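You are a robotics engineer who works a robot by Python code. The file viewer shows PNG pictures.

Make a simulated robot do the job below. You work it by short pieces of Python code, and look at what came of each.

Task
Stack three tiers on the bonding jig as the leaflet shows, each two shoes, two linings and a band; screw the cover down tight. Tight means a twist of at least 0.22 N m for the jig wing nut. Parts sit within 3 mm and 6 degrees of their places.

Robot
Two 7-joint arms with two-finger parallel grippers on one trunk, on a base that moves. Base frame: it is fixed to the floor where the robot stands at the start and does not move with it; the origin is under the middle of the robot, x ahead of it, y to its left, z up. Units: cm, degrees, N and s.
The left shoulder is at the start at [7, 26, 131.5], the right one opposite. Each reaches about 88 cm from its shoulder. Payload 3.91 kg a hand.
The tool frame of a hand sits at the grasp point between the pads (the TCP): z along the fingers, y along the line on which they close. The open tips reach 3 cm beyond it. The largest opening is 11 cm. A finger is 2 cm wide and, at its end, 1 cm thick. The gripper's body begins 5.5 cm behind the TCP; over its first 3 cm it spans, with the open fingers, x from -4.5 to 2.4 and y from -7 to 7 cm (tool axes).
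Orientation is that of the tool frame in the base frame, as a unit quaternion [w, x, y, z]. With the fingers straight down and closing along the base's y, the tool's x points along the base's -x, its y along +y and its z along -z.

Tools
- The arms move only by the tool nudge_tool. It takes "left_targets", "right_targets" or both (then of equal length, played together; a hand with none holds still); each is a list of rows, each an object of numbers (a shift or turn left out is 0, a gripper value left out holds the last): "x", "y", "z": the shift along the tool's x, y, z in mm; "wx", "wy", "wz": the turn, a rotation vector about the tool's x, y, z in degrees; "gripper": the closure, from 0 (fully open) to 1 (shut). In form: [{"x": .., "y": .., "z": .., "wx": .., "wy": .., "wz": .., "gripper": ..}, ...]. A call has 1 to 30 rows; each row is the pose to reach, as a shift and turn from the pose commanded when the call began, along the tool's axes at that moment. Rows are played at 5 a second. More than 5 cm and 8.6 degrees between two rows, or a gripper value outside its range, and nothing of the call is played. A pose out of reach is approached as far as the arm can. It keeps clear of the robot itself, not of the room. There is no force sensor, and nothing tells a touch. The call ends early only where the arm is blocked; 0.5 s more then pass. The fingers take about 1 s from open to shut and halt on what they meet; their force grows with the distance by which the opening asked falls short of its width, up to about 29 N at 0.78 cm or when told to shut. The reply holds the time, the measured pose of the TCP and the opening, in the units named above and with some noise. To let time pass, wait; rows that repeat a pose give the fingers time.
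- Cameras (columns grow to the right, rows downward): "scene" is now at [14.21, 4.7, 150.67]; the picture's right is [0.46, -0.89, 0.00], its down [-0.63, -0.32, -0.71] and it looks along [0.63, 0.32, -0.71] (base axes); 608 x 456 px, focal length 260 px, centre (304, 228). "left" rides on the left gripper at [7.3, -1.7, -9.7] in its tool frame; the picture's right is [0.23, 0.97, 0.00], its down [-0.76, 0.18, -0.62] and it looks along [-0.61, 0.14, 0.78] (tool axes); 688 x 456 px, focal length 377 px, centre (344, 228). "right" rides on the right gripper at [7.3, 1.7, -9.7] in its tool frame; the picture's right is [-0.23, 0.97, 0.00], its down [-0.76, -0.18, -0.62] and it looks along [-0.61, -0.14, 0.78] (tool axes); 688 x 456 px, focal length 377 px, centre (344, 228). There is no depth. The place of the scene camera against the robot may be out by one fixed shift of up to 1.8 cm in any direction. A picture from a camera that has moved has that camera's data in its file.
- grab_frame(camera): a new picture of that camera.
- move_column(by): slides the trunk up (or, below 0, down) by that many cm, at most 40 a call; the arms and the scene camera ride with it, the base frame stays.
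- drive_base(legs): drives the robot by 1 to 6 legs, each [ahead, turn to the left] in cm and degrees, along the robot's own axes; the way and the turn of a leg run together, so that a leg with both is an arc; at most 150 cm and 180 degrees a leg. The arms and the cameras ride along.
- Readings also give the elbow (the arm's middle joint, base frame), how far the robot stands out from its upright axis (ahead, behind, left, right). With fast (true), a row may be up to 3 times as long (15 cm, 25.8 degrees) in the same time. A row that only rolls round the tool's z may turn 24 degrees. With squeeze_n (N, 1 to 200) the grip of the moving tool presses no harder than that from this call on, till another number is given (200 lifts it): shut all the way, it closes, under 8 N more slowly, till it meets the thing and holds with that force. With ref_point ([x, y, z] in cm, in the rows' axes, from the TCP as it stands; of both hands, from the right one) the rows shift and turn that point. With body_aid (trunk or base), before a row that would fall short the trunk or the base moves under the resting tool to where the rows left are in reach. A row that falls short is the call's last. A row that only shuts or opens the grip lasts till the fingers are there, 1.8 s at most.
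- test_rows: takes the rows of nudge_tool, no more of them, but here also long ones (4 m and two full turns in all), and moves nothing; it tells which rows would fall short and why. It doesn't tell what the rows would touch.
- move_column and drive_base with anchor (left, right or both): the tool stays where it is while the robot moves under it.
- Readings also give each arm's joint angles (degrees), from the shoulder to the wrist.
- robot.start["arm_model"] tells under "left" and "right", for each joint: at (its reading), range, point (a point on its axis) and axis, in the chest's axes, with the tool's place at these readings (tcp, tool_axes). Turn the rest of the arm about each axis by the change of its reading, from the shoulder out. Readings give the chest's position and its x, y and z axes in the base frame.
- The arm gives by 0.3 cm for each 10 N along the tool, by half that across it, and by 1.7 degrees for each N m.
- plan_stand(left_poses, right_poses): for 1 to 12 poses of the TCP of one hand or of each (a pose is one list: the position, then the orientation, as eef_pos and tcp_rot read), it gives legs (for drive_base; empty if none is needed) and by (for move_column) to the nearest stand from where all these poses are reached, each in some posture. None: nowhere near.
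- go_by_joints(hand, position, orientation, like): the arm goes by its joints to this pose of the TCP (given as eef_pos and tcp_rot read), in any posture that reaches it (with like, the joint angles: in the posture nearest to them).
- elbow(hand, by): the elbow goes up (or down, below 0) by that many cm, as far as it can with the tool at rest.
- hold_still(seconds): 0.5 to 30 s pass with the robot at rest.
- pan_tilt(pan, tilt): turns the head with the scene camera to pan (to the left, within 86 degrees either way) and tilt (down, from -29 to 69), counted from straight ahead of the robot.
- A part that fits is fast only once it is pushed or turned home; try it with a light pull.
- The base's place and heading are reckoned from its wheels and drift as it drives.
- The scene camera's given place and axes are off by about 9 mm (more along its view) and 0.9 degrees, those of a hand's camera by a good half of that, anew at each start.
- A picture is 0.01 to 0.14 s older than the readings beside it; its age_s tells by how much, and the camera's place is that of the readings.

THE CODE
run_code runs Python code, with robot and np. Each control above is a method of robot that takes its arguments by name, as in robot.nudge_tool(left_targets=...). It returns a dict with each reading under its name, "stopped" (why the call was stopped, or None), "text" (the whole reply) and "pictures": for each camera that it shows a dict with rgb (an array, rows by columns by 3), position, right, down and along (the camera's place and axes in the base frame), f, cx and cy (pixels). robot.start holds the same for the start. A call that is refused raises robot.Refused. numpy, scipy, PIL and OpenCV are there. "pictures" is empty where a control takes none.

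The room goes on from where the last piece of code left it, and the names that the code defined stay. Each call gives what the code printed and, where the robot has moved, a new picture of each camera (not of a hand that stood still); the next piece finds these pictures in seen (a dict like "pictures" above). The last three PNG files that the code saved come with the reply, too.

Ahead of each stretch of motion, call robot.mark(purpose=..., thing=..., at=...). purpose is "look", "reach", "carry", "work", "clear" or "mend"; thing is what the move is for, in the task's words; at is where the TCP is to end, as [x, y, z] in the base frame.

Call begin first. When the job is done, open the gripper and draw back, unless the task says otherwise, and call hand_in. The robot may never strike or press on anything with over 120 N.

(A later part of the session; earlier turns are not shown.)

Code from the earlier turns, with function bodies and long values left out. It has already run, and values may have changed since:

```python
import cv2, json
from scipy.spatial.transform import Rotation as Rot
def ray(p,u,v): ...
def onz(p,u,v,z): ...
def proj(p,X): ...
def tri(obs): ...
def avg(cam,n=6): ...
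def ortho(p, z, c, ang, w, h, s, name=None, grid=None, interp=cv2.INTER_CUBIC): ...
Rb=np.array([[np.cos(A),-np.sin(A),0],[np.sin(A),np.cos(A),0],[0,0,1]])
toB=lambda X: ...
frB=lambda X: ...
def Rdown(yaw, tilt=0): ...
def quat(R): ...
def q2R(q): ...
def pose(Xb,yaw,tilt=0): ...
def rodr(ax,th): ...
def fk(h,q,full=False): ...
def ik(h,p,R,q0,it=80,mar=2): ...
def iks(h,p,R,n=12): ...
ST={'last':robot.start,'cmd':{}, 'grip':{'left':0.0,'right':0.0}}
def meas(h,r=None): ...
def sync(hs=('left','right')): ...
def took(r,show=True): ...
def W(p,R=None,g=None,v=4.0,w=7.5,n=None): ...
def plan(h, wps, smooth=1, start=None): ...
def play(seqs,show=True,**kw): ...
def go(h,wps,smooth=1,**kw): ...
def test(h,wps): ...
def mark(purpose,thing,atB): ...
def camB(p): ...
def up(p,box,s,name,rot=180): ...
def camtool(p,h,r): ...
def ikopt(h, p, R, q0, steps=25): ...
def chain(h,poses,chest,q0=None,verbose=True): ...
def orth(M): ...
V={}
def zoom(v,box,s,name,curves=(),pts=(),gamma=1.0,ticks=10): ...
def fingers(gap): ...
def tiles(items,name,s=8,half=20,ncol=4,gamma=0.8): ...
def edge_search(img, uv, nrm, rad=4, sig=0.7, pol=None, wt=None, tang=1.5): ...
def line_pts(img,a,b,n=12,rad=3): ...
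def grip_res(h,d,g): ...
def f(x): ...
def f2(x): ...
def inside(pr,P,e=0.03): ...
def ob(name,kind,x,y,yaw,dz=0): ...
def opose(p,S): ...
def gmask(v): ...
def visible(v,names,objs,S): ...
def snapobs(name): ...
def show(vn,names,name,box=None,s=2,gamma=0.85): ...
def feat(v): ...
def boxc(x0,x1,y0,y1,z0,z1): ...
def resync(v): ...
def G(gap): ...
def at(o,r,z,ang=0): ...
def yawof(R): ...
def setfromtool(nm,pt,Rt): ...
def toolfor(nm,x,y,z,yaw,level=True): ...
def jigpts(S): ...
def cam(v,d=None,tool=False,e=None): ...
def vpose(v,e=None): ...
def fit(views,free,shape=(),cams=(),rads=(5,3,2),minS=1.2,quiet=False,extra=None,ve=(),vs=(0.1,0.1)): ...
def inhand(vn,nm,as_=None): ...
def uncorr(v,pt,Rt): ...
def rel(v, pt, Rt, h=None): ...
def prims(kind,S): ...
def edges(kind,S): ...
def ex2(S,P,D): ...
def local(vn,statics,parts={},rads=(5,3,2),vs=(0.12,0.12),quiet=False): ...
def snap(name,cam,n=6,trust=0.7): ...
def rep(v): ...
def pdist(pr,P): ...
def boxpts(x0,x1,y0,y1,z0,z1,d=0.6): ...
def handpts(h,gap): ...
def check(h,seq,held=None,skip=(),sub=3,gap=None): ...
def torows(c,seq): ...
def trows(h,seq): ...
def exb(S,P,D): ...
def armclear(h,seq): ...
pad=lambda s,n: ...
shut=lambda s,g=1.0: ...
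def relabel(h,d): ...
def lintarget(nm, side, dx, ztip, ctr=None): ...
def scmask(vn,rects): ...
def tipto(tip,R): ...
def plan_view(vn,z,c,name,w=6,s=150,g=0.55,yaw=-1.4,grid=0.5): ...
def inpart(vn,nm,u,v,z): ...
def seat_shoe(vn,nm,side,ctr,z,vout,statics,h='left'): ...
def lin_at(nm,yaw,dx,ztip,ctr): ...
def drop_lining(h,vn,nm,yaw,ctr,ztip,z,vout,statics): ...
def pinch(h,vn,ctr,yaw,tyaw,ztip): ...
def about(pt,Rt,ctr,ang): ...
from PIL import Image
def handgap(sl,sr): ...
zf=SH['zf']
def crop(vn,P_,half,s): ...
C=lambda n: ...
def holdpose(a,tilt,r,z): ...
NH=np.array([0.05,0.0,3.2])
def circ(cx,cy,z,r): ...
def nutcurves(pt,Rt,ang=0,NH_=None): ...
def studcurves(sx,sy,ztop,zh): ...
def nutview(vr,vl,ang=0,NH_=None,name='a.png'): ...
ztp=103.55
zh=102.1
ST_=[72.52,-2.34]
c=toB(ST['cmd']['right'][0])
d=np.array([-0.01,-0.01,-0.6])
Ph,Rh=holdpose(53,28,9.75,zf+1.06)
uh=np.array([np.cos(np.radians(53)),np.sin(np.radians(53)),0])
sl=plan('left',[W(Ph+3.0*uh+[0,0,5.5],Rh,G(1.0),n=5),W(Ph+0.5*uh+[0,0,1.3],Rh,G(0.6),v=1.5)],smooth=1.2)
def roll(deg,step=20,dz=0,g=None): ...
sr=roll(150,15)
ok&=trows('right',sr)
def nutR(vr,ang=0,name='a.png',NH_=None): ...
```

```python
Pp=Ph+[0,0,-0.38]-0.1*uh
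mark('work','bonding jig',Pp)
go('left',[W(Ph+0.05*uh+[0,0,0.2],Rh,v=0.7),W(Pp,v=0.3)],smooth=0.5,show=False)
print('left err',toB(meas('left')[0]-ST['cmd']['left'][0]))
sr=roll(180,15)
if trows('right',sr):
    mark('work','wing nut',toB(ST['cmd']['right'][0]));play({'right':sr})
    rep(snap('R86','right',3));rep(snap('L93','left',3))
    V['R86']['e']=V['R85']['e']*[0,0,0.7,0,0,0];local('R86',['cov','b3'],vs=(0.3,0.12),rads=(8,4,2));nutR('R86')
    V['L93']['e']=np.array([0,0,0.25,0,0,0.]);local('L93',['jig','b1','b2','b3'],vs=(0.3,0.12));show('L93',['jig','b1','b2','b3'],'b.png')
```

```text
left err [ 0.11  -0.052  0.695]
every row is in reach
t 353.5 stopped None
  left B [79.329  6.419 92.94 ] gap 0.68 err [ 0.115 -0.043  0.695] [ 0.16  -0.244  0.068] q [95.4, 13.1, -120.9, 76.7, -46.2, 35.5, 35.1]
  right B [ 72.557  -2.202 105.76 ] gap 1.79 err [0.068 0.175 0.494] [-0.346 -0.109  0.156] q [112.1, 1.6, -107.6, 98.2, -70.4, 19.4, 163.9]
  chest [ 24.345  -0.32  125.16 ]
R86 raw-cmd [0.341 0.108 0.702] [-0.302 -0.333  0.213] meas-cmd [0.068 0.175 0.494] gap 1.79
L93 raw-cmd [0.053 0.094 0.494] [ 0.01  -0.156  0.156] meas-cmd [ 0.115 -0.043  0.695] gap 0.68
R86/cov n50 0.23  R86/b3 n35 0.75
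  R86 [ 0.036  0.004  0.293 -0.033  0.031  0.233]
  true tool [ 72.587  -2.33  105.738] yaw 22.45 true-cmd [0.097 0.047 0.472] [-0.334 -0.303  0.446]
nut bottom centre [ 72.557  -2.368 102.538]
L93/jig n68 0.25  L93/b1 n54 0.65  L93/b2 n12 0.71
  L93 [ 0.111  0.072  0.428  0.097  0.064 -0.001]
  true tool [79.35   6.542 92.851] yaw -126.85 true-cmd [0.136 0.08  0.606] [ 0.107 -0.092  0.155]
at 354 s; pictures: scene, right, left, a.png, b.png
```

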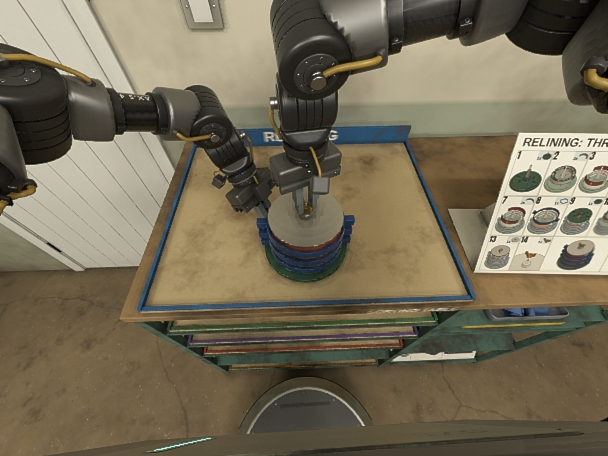

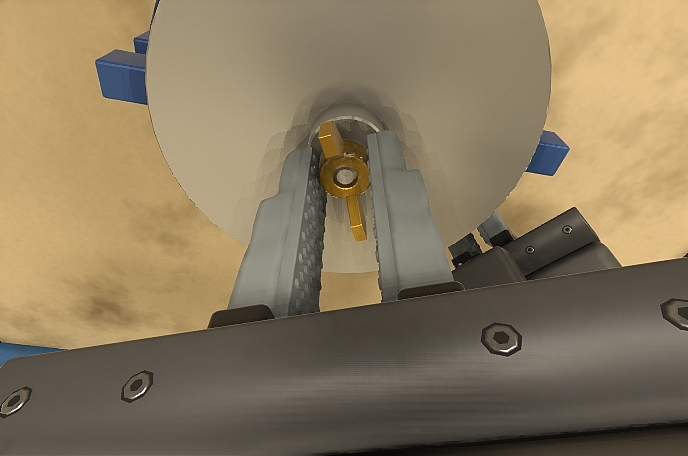

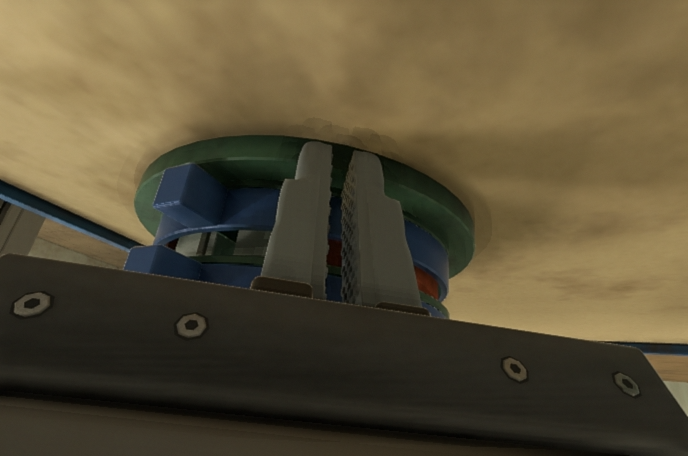

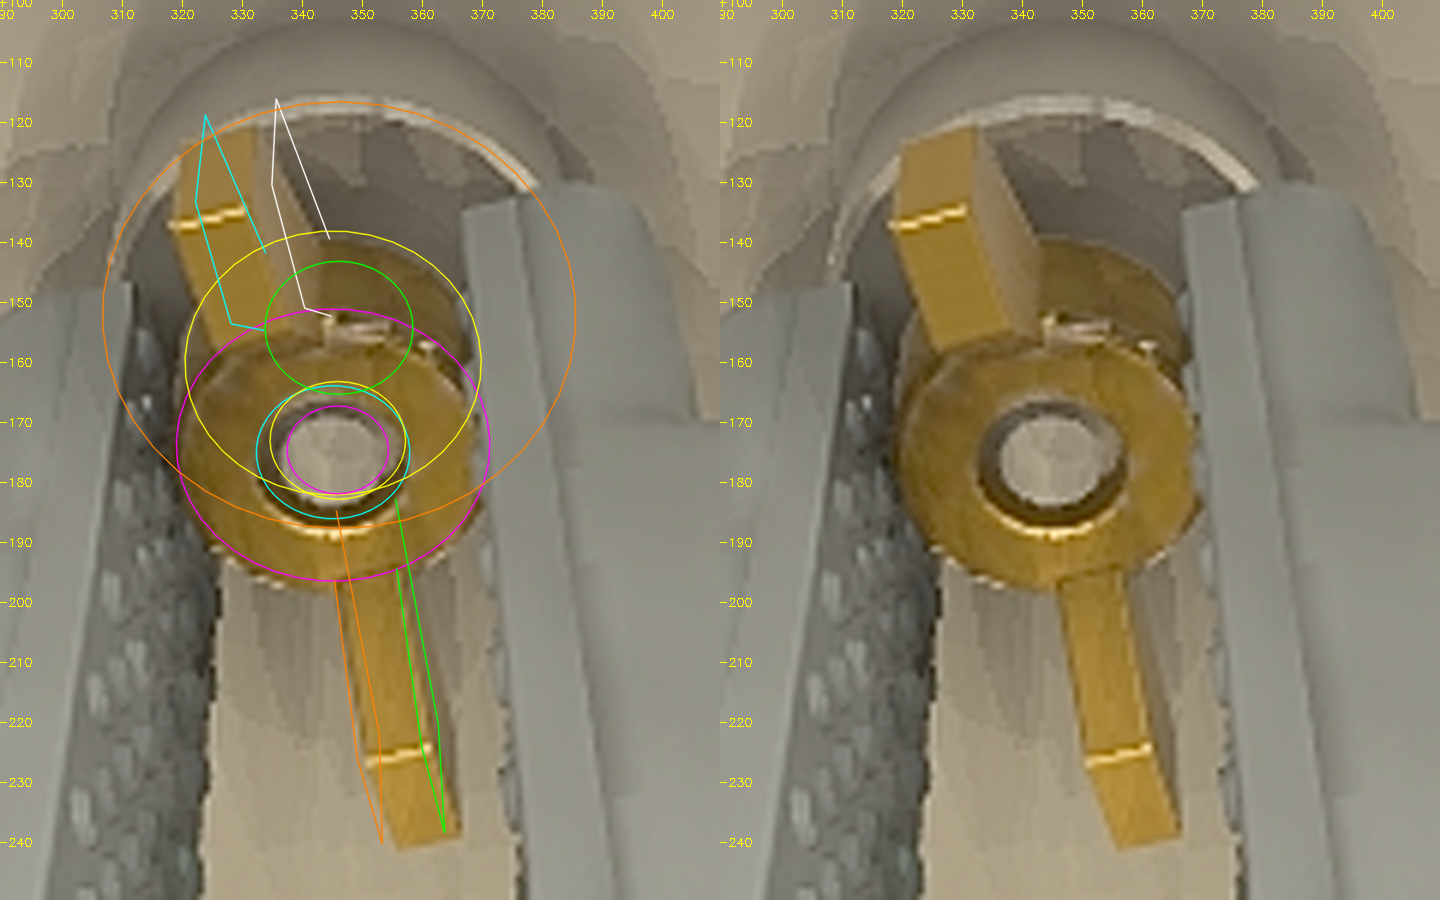

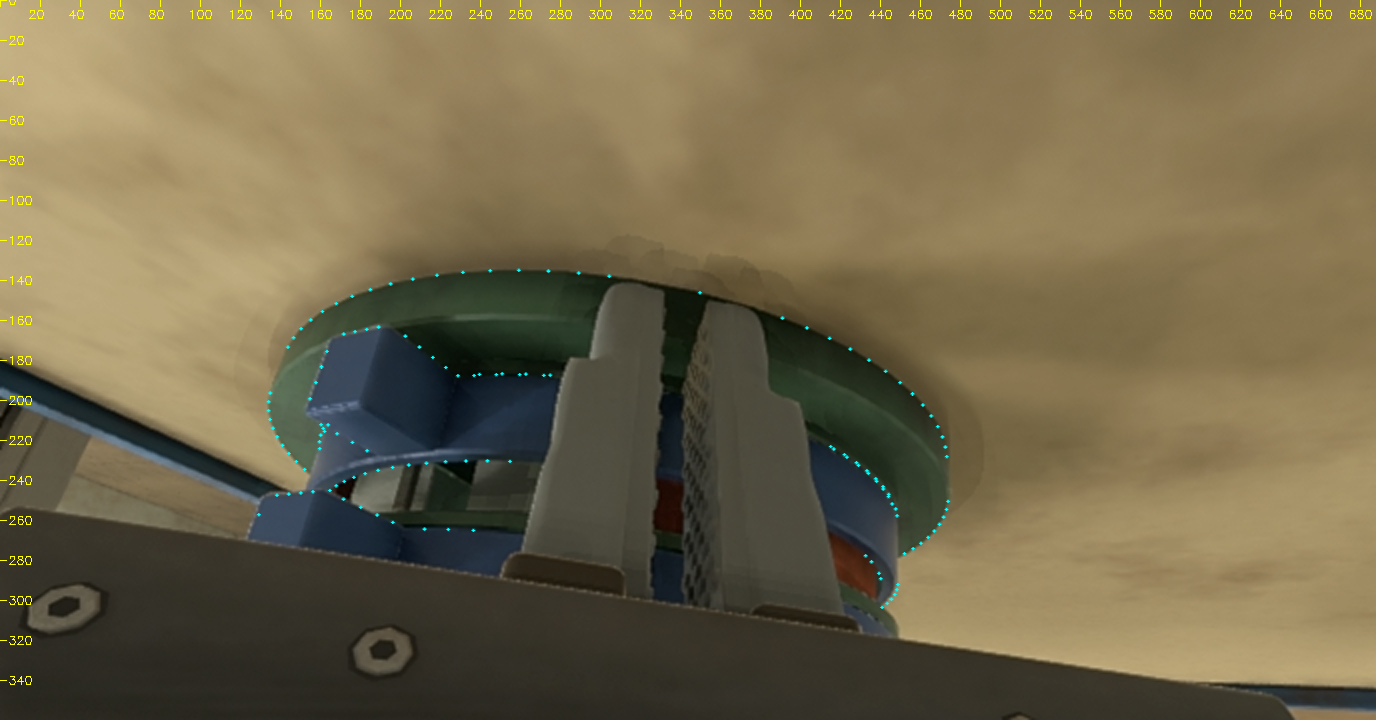

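```python
def hold_row(g): p,R=ST['cmd']['right'];return [(p,R,g)]
mark('work','wing nut',toB(ST['cmd']['right'][0]))
sr=roll(-333,23,g=G(5.0));print(trows('right',sr))
play({'right':hold_row(G(5.0))+sr},show=False)
print(ST['last']['right_joint angles'])
rep(snap('R87','right',3));V['R87']['e']=np.array([0,0,0.09,0,0,0.]);local('R87',['cov','b3'],vs=(0.3,0.12),rads=(8,4,2))
pt_,Rt_=vpose(V['R87']);nutR('R87',30,NH_=Rt_.T@(np.array([*ST_,102.55])-pt_))
```

```text
right hand would fall short: row 13, 14, 15 (row 13: joint 5, 7 at its end (1 is at the shoulder); short by 0.2 cm and 60.0 degrees; another posture of the arm reaches the last pose; with body_aid the robot looks for a place from which the rows are in reach)
False
[126.1, -5.3, -130.5, 101.8, -40.6, 27.1, -159.2]
R87 raw-cmd [0.272 0.192 0.248] [ 0.123 -0.233 -0.102] meas-cmd [0.129 0.115 0.024] gap 4.99
R87/cov n52 0.18  R87/b3 n34 0.25
  R87 [ 0.017  0.026 -0.07  -0.029 -0.01   0.069]
  true tool [ 72.567  -2.304 105.236] yaw -5.03 true-cmd [ 0.077  0.073 -0.029] [ 0.095 -0.243 -0.033]
nut bottom centre [ 72.52  -2.34 102.55]
at 358 s; pictures: scene, right, a.png
```

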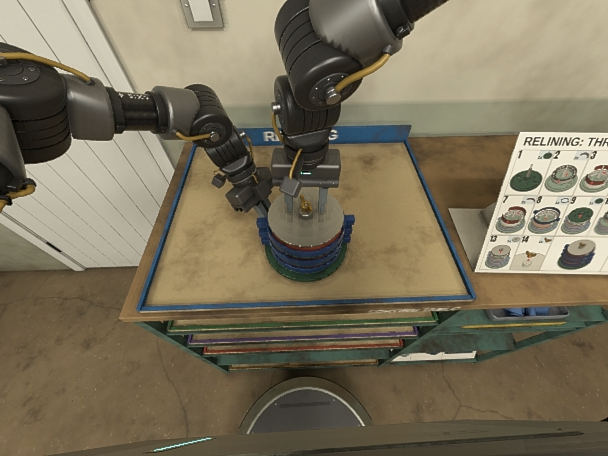

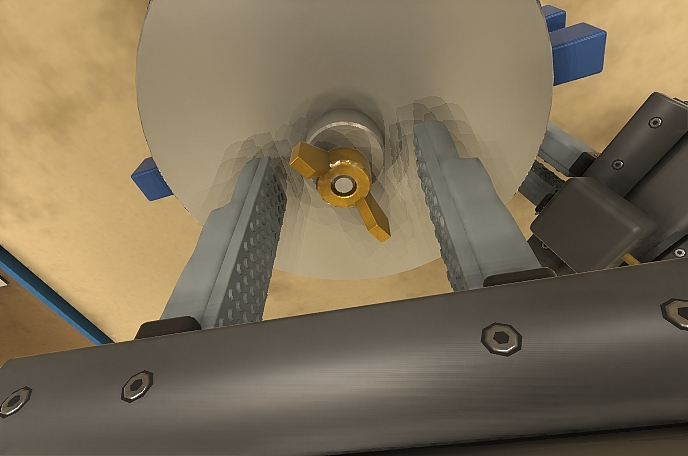

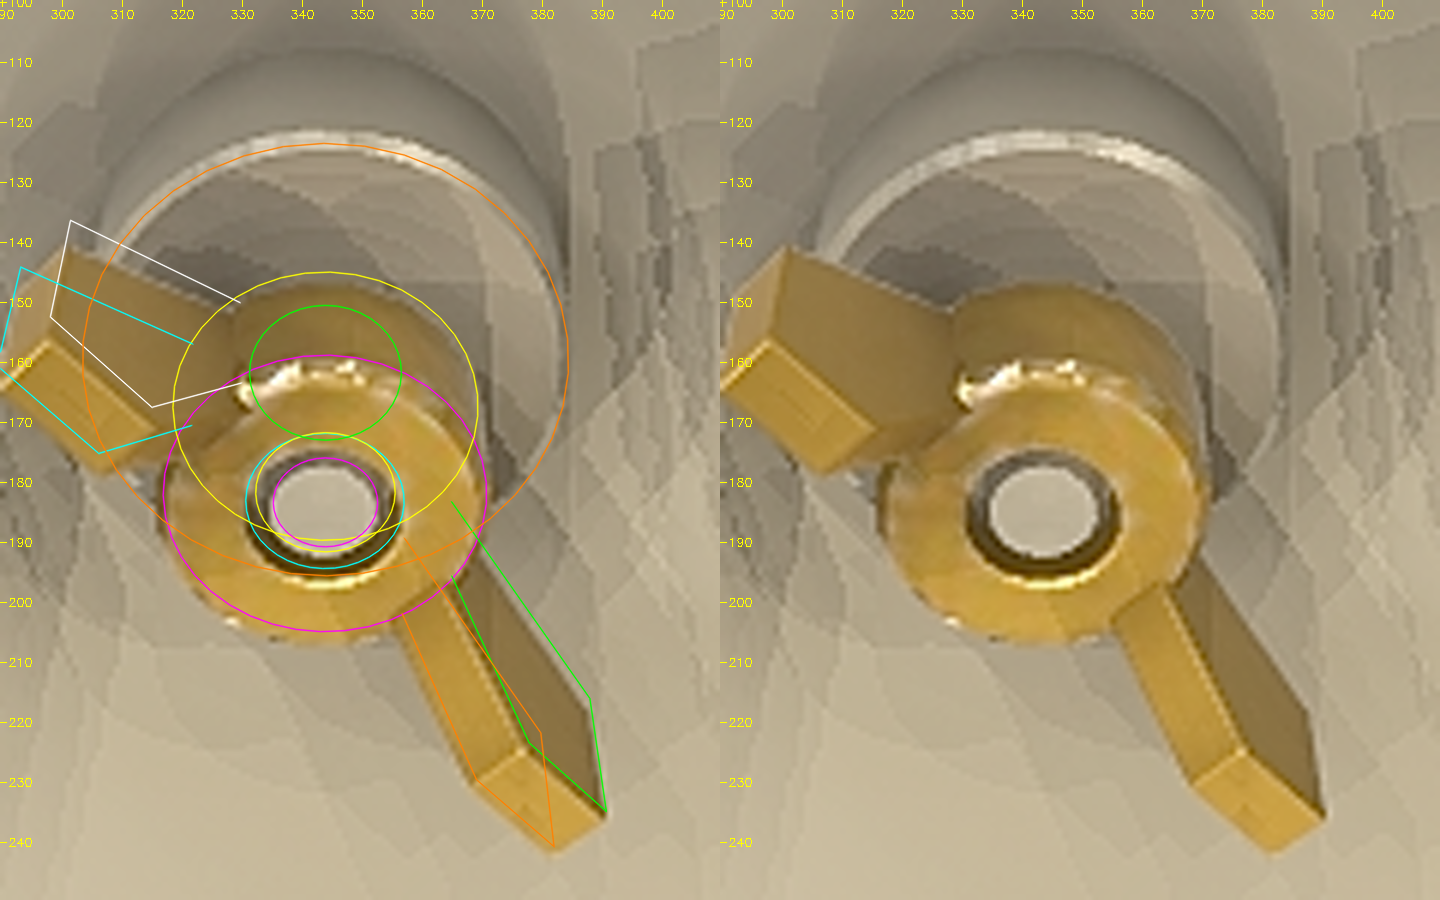

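```python
c=toB(ST['cmd']['right'][0]);mark('work','wing nut',c+[0,0,0.2])
sr=plan('right',[W(c+[-0.04,-0.03,0.22],None,G(3.6),n=1)],smooth=0)
play({'right':shut(sr)},show=False,squeeze_n=10);print('gap',ST['last']['right_finger_gap'])
sr=roll(165,15)
if trows('right',sr):
    play({'right':sr})
    rep(snap('R88','right',3));V['R88']['e']=np.array([0,0,0.0,0,0,0.]);local('R88',['cov','b3'],vs=(0.3,0.12),rads=(8,4,2))
    pt_,Rt_=vpose(V['R88']);nutR('R88',30,NH_=Rt_.T@(np.array([*ST_,102.45])-pt_))
```

```text
gap 1.79
every row is in reach
t 363.8 stopped None
  left B [79.338  6.415 92.93 ] gap 0.72 err [ 0.124 -0.047  0.685] [ 0.071 -0.009  0.016] q [95.7, 13.2, -120.7, 77.0, -46.4, 35.7, 35.2]
  right B [ 72.5    -2.231 105.42 ] gap 1.78 err [ 0.051  0.175 -0.066] [ 0.072 -0.355 -0.031] q [114.1, 1.3, -110.5, 99.0, -66.7, 20.5, -2.7]
  chest [ 24.507  -0.25  124.66 ]
R88 raw-cmd [0.205 0.044 0.178] [-0.101 -0.27   0.075] meas-cmd [ 0.051  0.175 -0.066] gap 1.78
R88/cov n51 0.20  R88/b3 n39 0.64
  R88 [ 0.139 -0.018 -0.061  0.088  0.002  0.33 ]
  true tool [ 72.627  -2.392 105.442] yaw -169.60 true-cmd [ 0.177  0.015 -0.044] [-0.013 -0.268  0.405]
nut bottom centre [ 72.52  -2.34 102.45]
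at 364 s; pictures: scene, right, a.png
```

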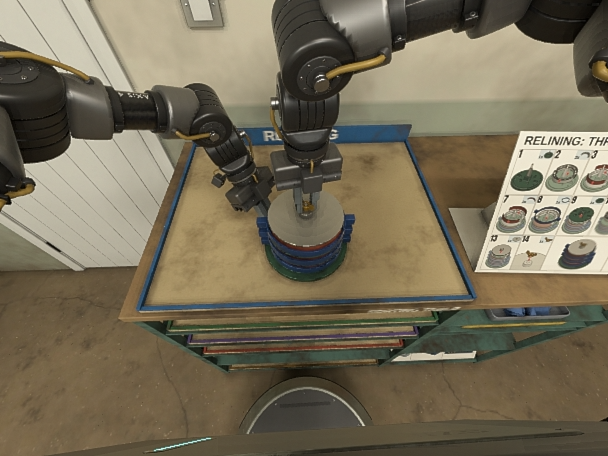

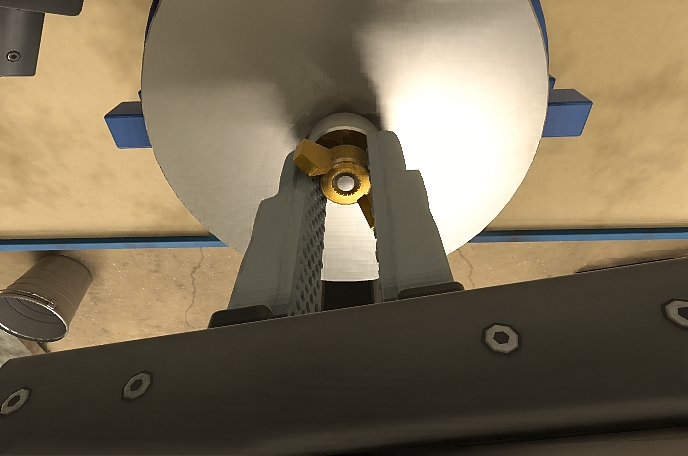

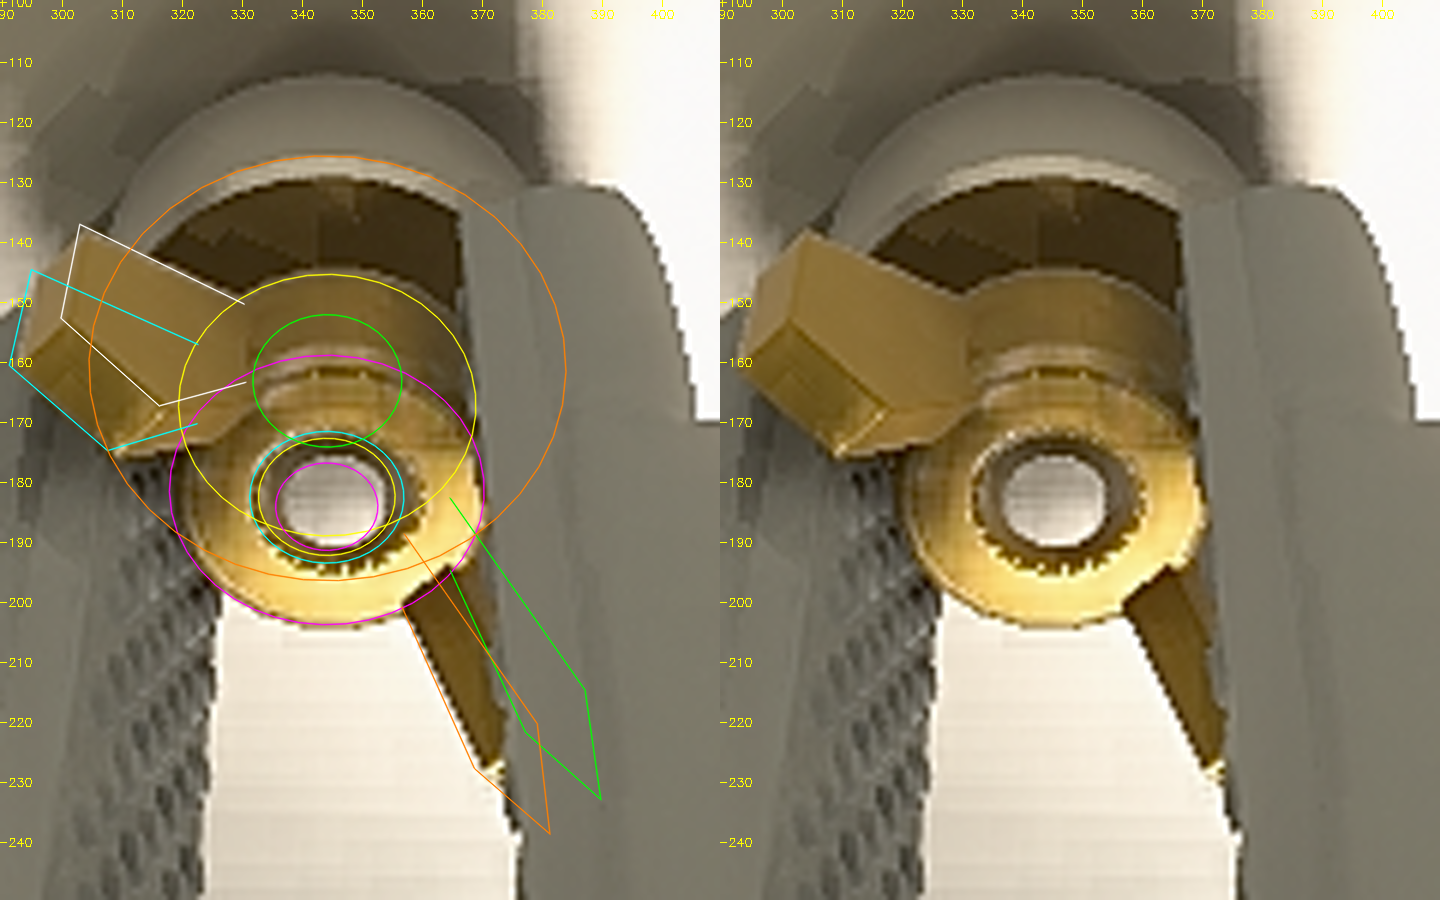

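```python
ims=[]
for vn in ('R84','R85','R86','R87','R88'):
    v=V[vn];im=zoom(v,(322,154,368,204),11,None,gamma=0.7,ticks=5);cv2.putText(im,vn,(60,60),0,0.9,(255,255,255),2);ims.append(im)
ims.append(np.zeros_like(ims[0]));Image.fromarray(np.vstack([np.hstack(ims[:3]),np.hstack(ims[3:])])).save('a.png')
snap('S57','scene',10);Image.fromarray(np.hstack([zoom(V[n],(285,185,327,227),18,None,gamma=0.7) for n in ('S54','S57')])).save('b.png')
```

```text
at 364 s; pictures: a.png, b.png
```

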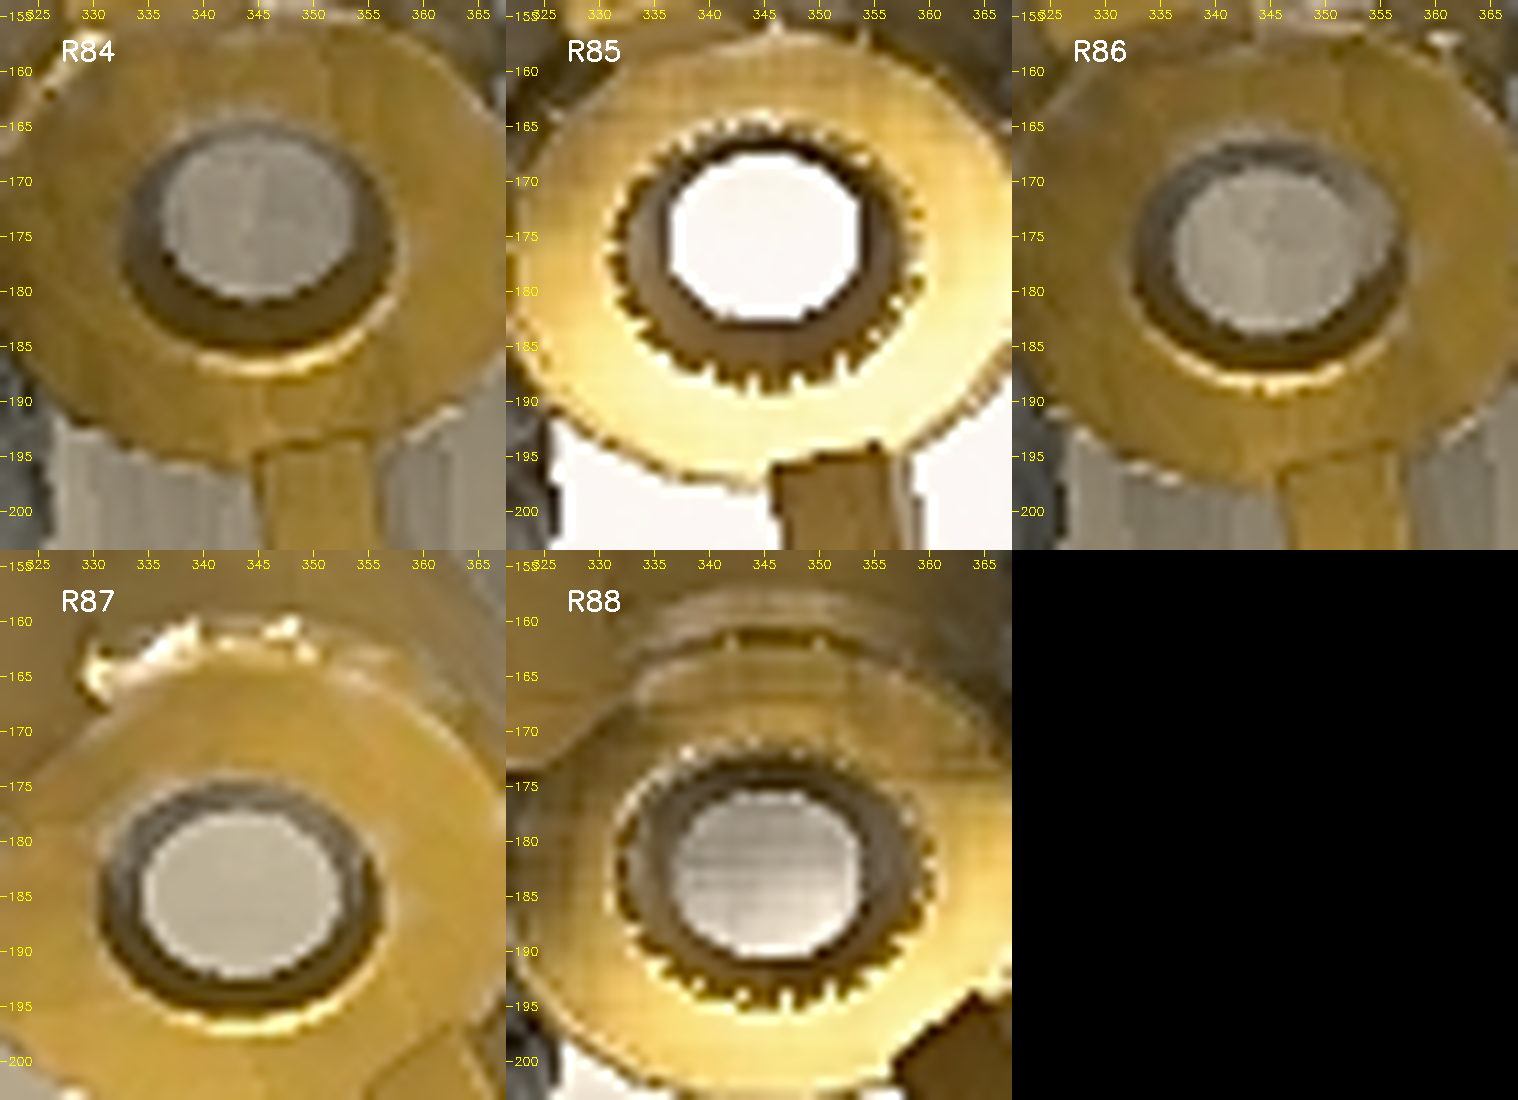

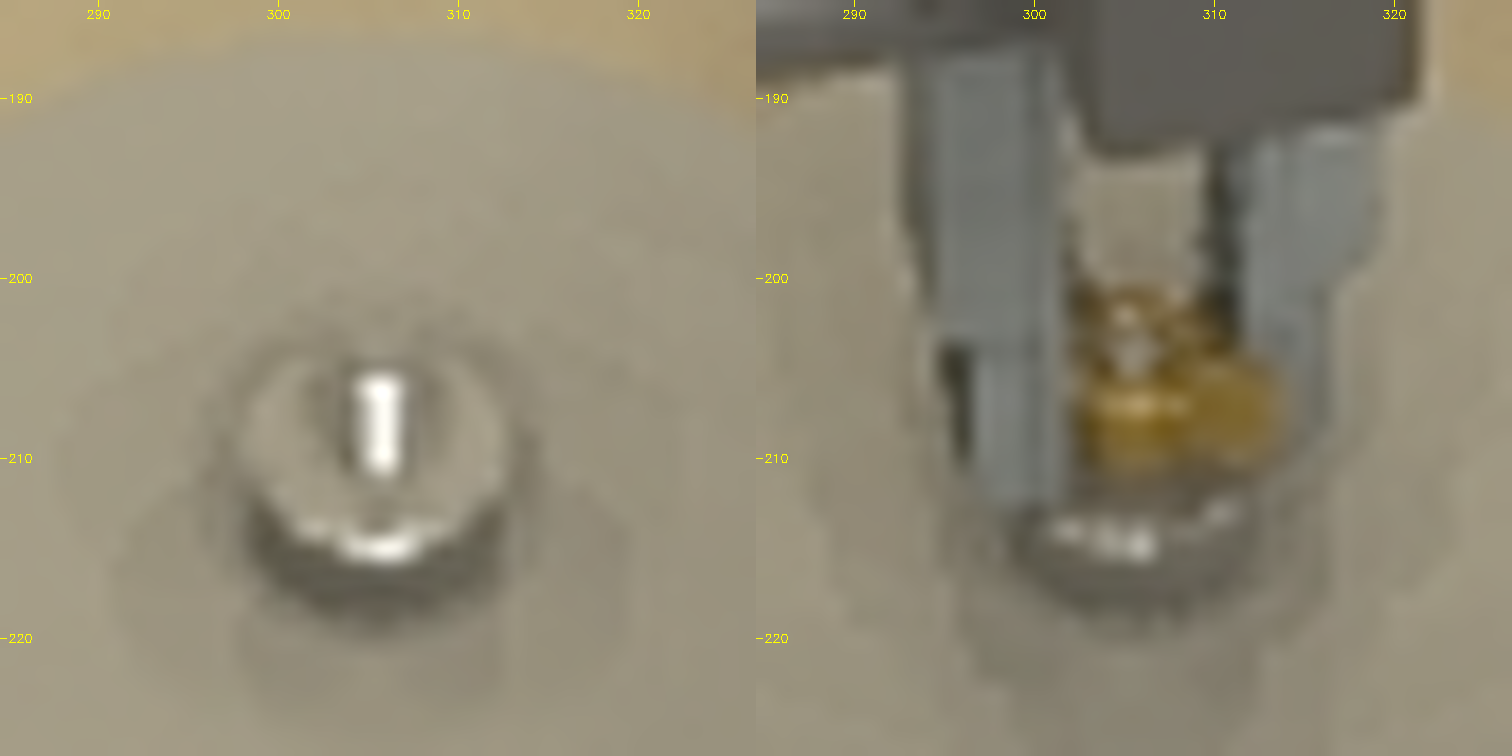

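```python
def turn(deg,step=20,**kw):
    play({'right':roll(deg,step)},show=False,**kw);g=ST['last']['right_finger_gap'];m=meas('right')
    print('t',ST['last'].get('time',''),'yaw %.1f'%(yawof(Rb.T@ST['cmd']['right'][1])%360),'gap',g,'q7',ST['last']['right_joint angles'][6],'err',toB(m[0]-ST['cmd']['right'][0]).round(2),np.degrees(Rot.from_matrix(m[1]@ST['cmd']['right'][1].T).as_rotvec()[2]).round(2));return g
def rewind(deg,sq=8):
    sr=hold_row(G(5.0))+roll(-deg,23,g=G(5.0));play({'right':shut(sr)},show=False,squeeze_n=sq);print('regrip gap',ST['last']['right_finger_gap'],ST['last']['right_joint angles']);return ST['last']['right_finger_gap']
mark('work','wing nut',toB(ST['cmd']['right'][0]))
g=turn(168)
snap('R89','right',1)
if g<1.9:
    g=rewind(334);snap('R90','right',1)
    if g<1.9: g=turn(167)
    snap('R91','right',2)
Image.fromarray(np.hstack([zoom(V[n],(285,105,400,250),4,None,gamma=0.7) for n in ('R89','R90','R91') if n in V])).save('a.png')
```

```text
t  yaw 22.0 gap 1.78 q7 164.1 err [ 0.03  0.18 -0.09] -0.46
regrip gap 1.83 [127.7, -6.0, -132.1, 102.4, -38.2, 27.7, -159.3]
t  yaw 189.0 gap 1.85 q7 -1.1 err [ 0.02  0.17 -0.07] -0.12
at 375 s; pictures: scene, a.png
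```

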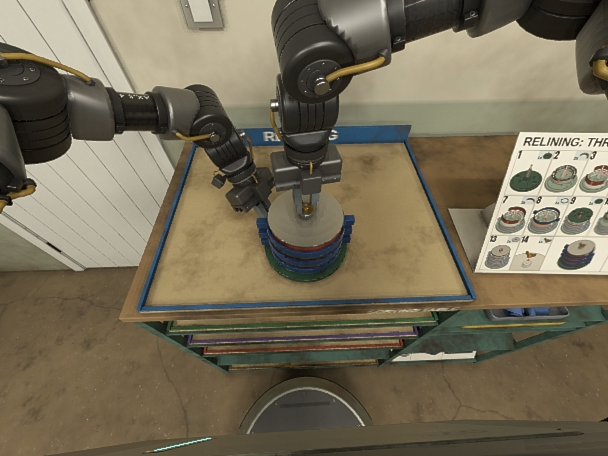

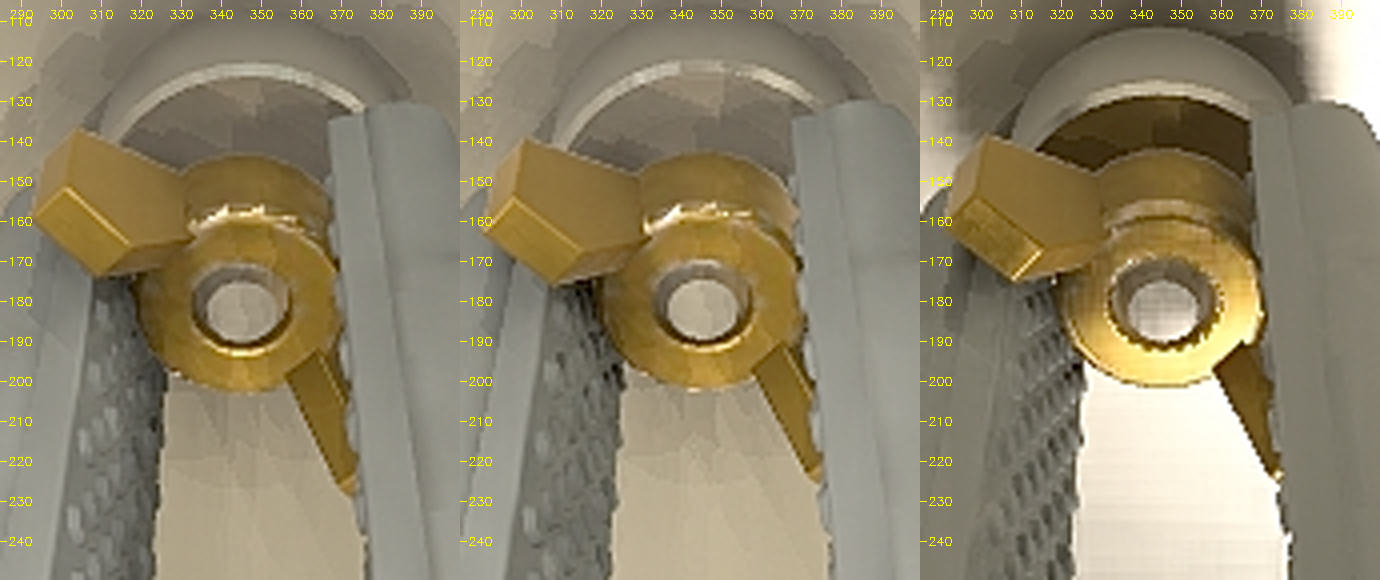

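```python
g=turn(167);snap('R92','right',1)
if g<1.95:
    g=rewind(334);snap('R93','right',1)
    if g<1.95: g=turn(167)
    snap('R94','right',2)
Image.fromarray(np.hstack([zoom(V[n],(285,105,400,250),4,None,gamma=0.7) for n in ('R92','R93','R94') if n in V])).save('a.png')
Image.fromarray(np.hstack([zoom(V[n],(322,114,368,204),10,None,gamma=0.7,ticks=5) for n in ('R89','R92','R94') if n in V])).save('b.png')
```

```text
t  yaw 22.0 gap 1.85 q7 163.5 err [ 0.03  0.17 -0.1 ] 0.05
regrip gap 3.74 [127.5, -6.0, -132.0, 102.1, -38.5, 28.0, -159.7]
at 383 s; pictures: scene, right, a.png, b.png
```

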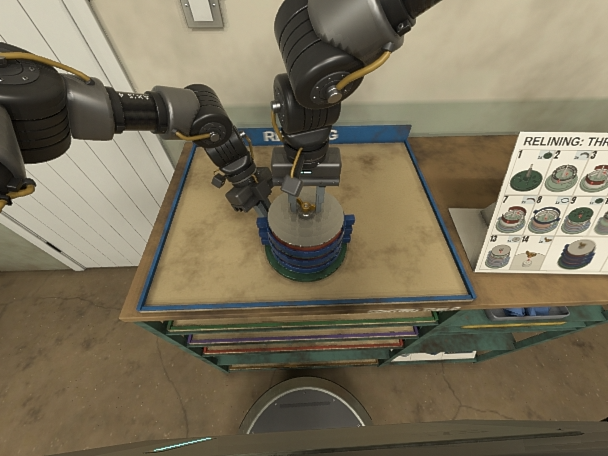

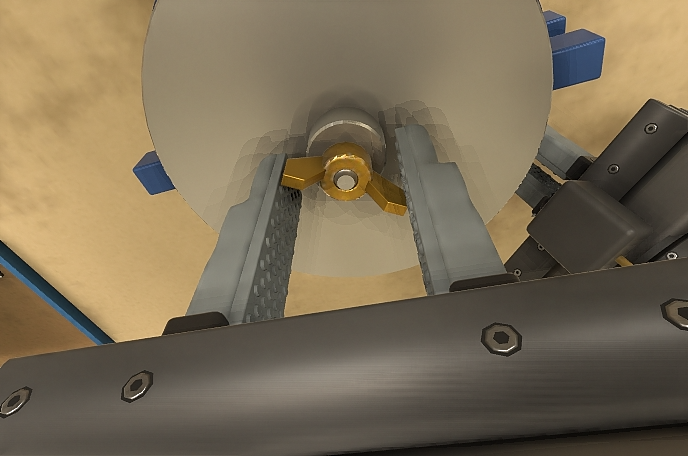

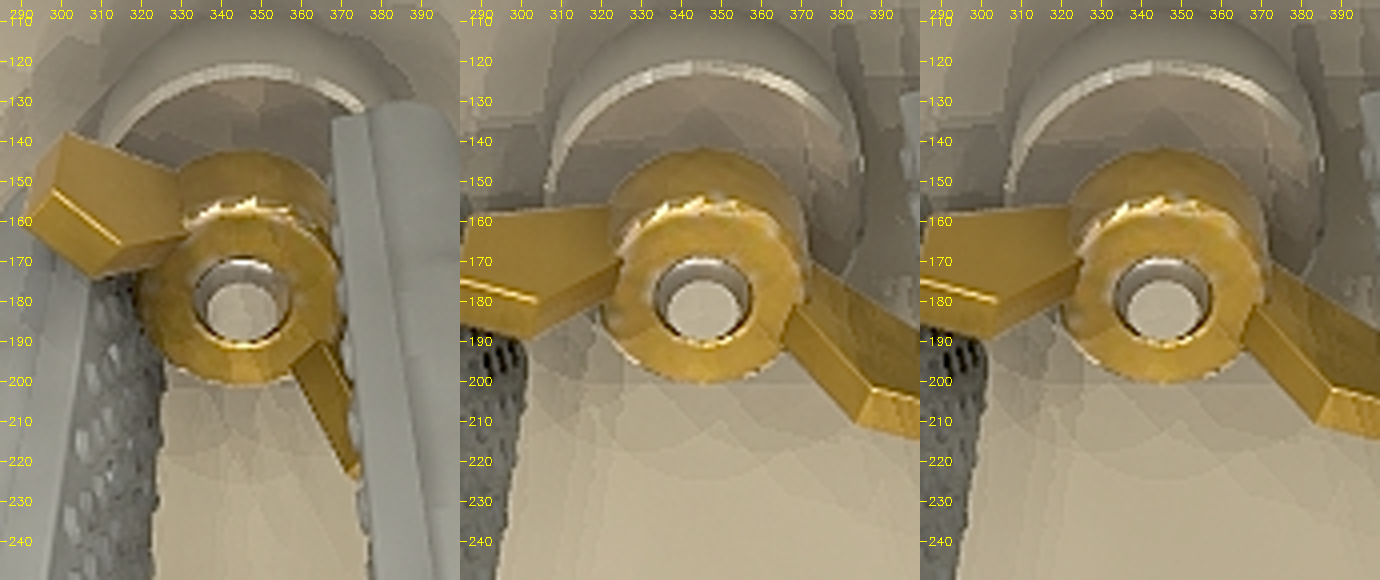

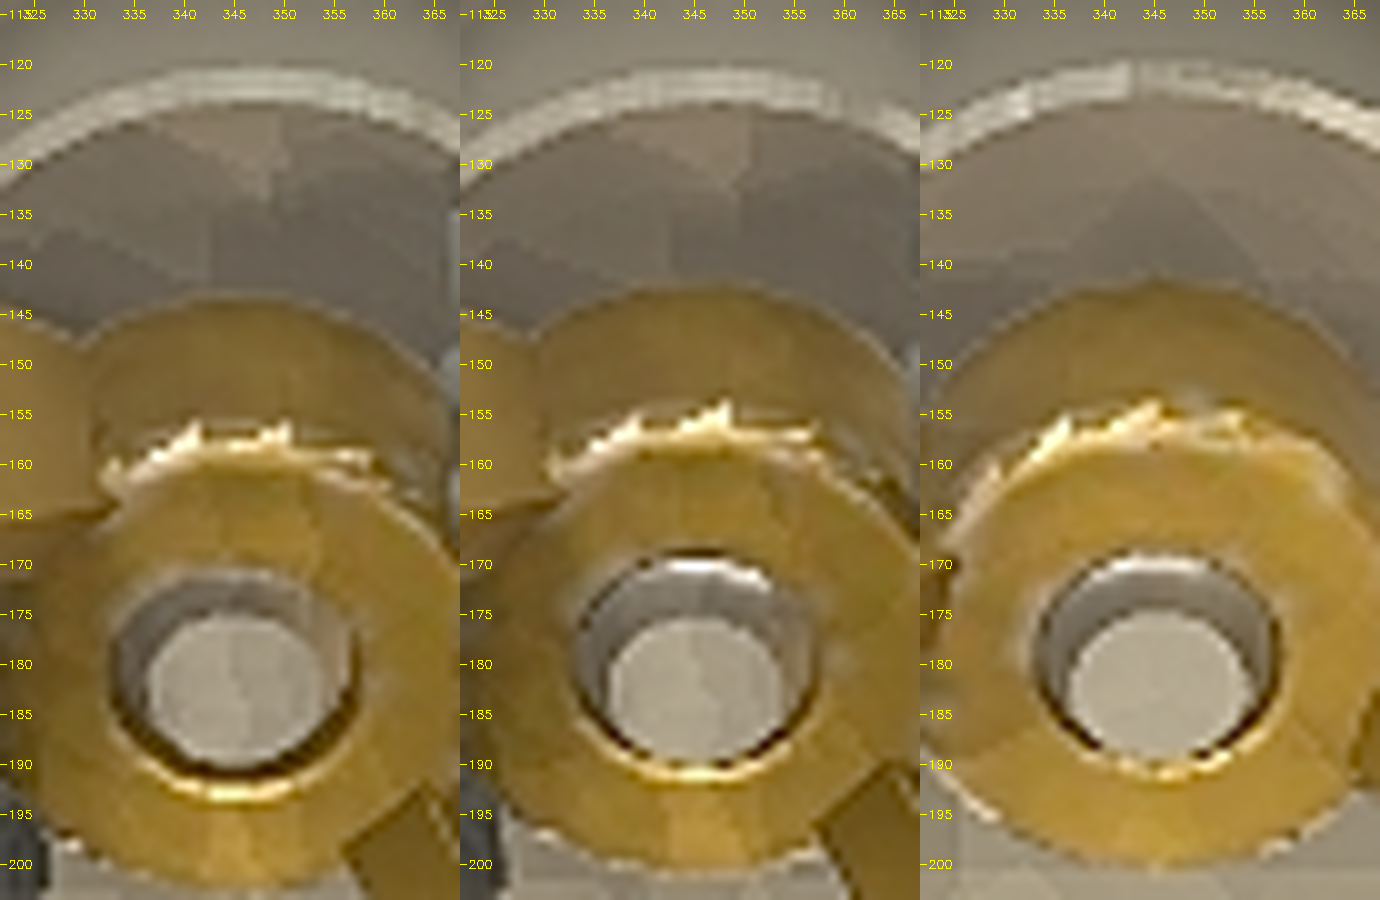

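```python
g0=ST['last']['right_finger_gap']
g=turn(167);snap('R95','right',1)
if abs(g-g0)<0.12 or g<1.95:
    g=turn(167)
snap('R96','right',2)
Image.fromarray(np.hstack([zoom(V[n],(265,105,425,250),4,None,gamma=0.7) for n in ('R95','R96') if n in V])).save('a.png')
Image.fromarray(np.hstack([zoom(V[n],(322,114,368,204),10,None,gamma=0.7,ticks=5) for n in ('R92','R95','R96') if n in V])).save('b.png')
```

```text
t  yaw 189.0 gap 1.92 q7 -0.7 err [0.06 0.17 0.12] -0.23
t  yaw 22.0 gap 1.82 q7 164.5 err [0.11 0.05 0.11] -0.35
at 388 s; pictures: scene, right, a.png, b.png
```

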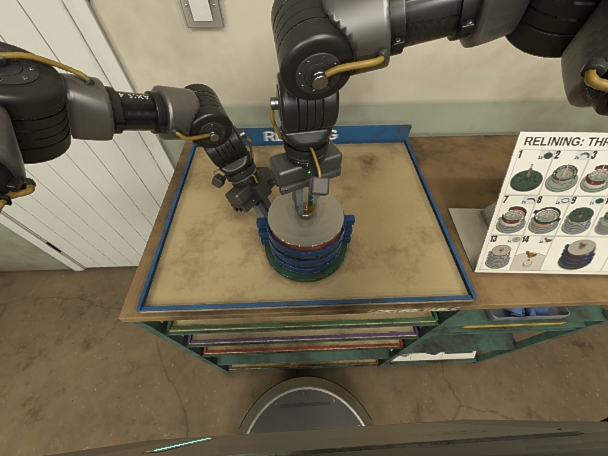

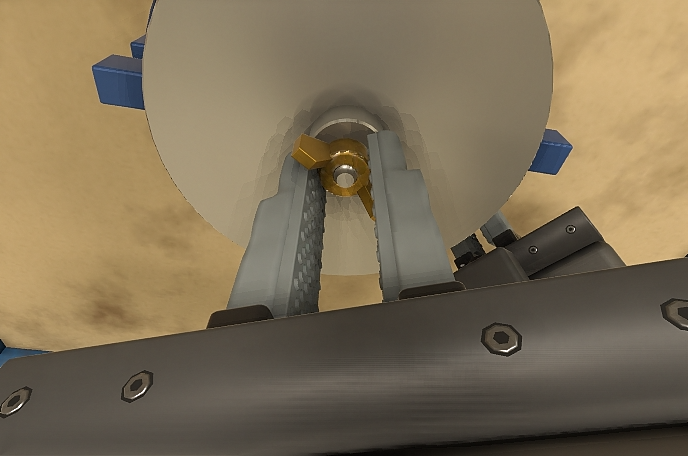

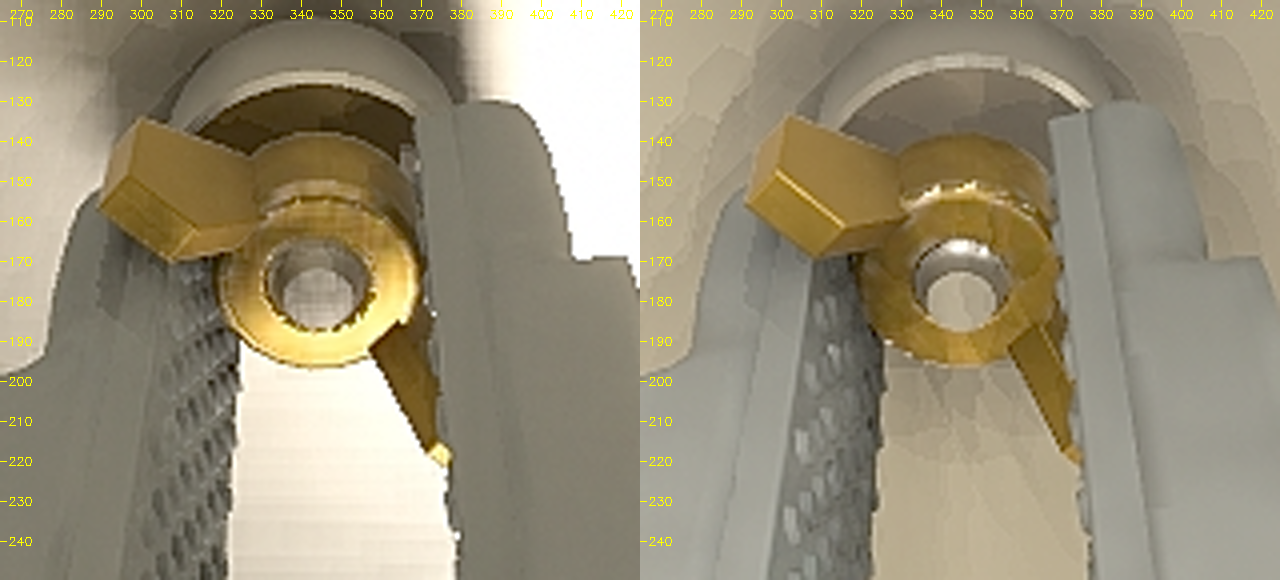

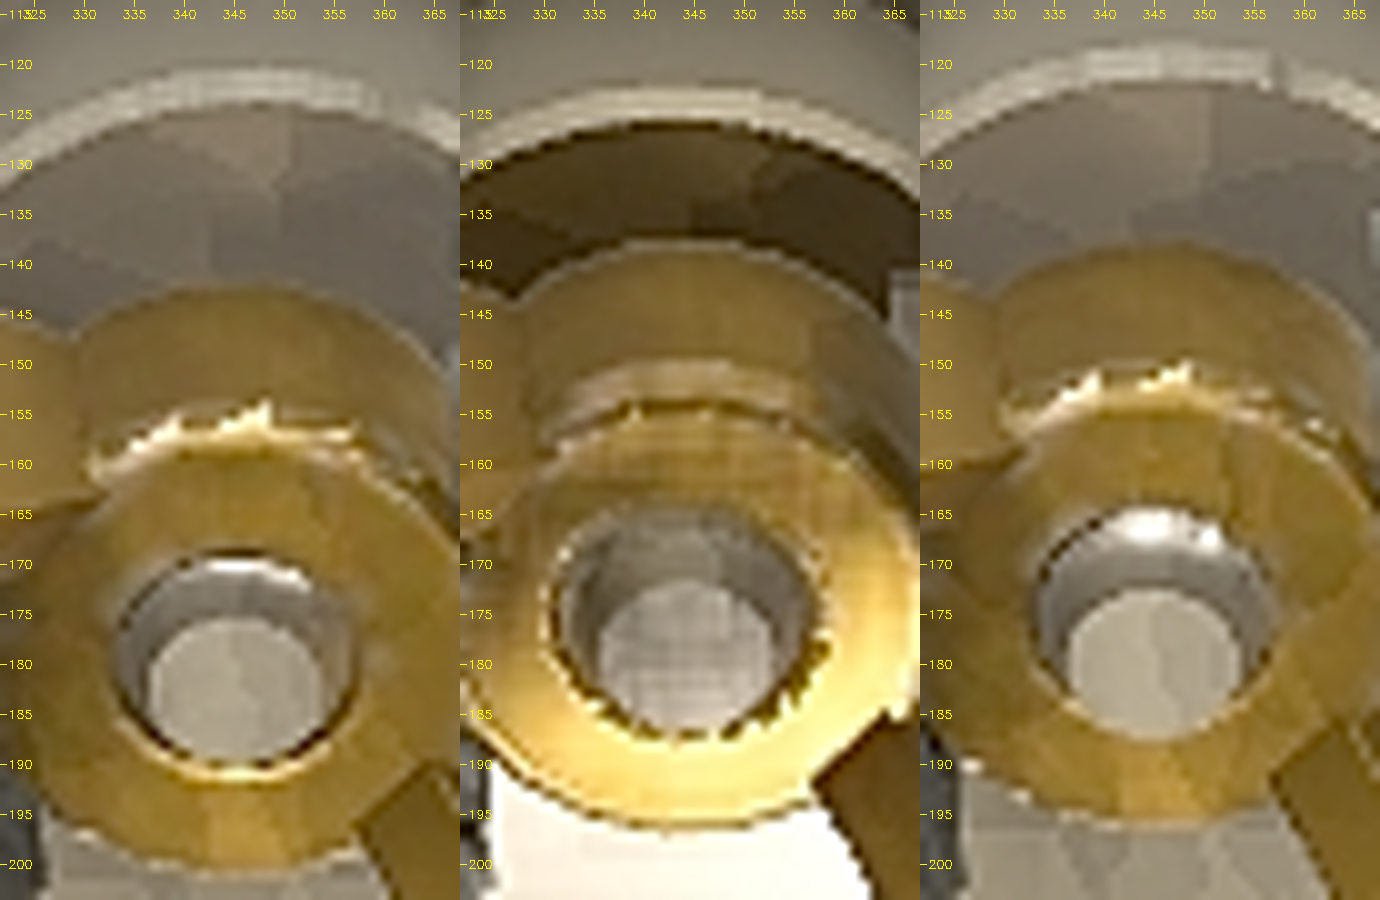

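```python
def nutangle(vn):
    # wing angle against the tool, from the brass pixels of the wing on the camera's side
    v=V[vn];pt_,Rt_=vpose(v);c_=cam(v);im=v['rgb'].astype(float);br=((im[...,0]-im[...,2])/(im[...,0]+8)>0.58).astype(np.float32);br=cv2.GaussianBlur(br,(0,0),1.0);best=[]
    for a in range(-90,90):
        Rn_=Rt_@np.diag([1.,-1,-1])@Rot.from_euler('z',a,degrees=True).as_matrix()
        Q=np.array([[s*r,y,z] for s in (-1,1) for r,z in ((1.5,1.9),(1.75,1.9),(1.95,1.9),(1.95,1.5),(1.95,1.1),(1.6,1.4)) for y in (-0.17,0,0.17)])@Rn_.T+pt_+Rt_@np.array([0.03,0,3.3])
        uv=proj(c_,Q).astype(np.float32);best.append(cv2.remap(br,uv[:,:1],uv[:,1:],cv2.INTER_LINEAR).mean())
    best=np.array(best);k=np.where(best>best.max()-0.03)[0];return round(float(np.median(k))-90,1)
print([(n,nutangle(n)) for n in ('R84','R86','R88','R91','R93','R95','R96')])
g=rewind(240);snap('R97','right',1);a0=nutangle('R97');print('angle',a0);names=['R97']
for k in range(3):
    if g>1.9: break
    g=turn(80,16);vn='R98%d'%k;snap(vn,'right',1);names.append(vn);a=nutangle(vn);print('angle',a)
    if a-a0>10: break
Image.fromarray(np.hstack([zoom(V[n],(290,105,400,250),4,None,gamma=0.7) for n in names])).save('a.png')
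```

```text
[('R84', 0.0), ('R86', 2.5), ('R88', 20.0), ('R91', 25.5), ('R93', 58.5), ('R95', 29.5), ('R96', 29.0)]
regrip gap 1.75 [126.0, -4.7, -129.2, 102.0, -42.3, 27.0, -66.7]
angle -26.0
t  yaw 182.0 gap 1.84 q7 8.8 err [-0.02  0.09  0.01] 0.13
angle -10.0
at 395 s; pictures: scene, right, a.png
```

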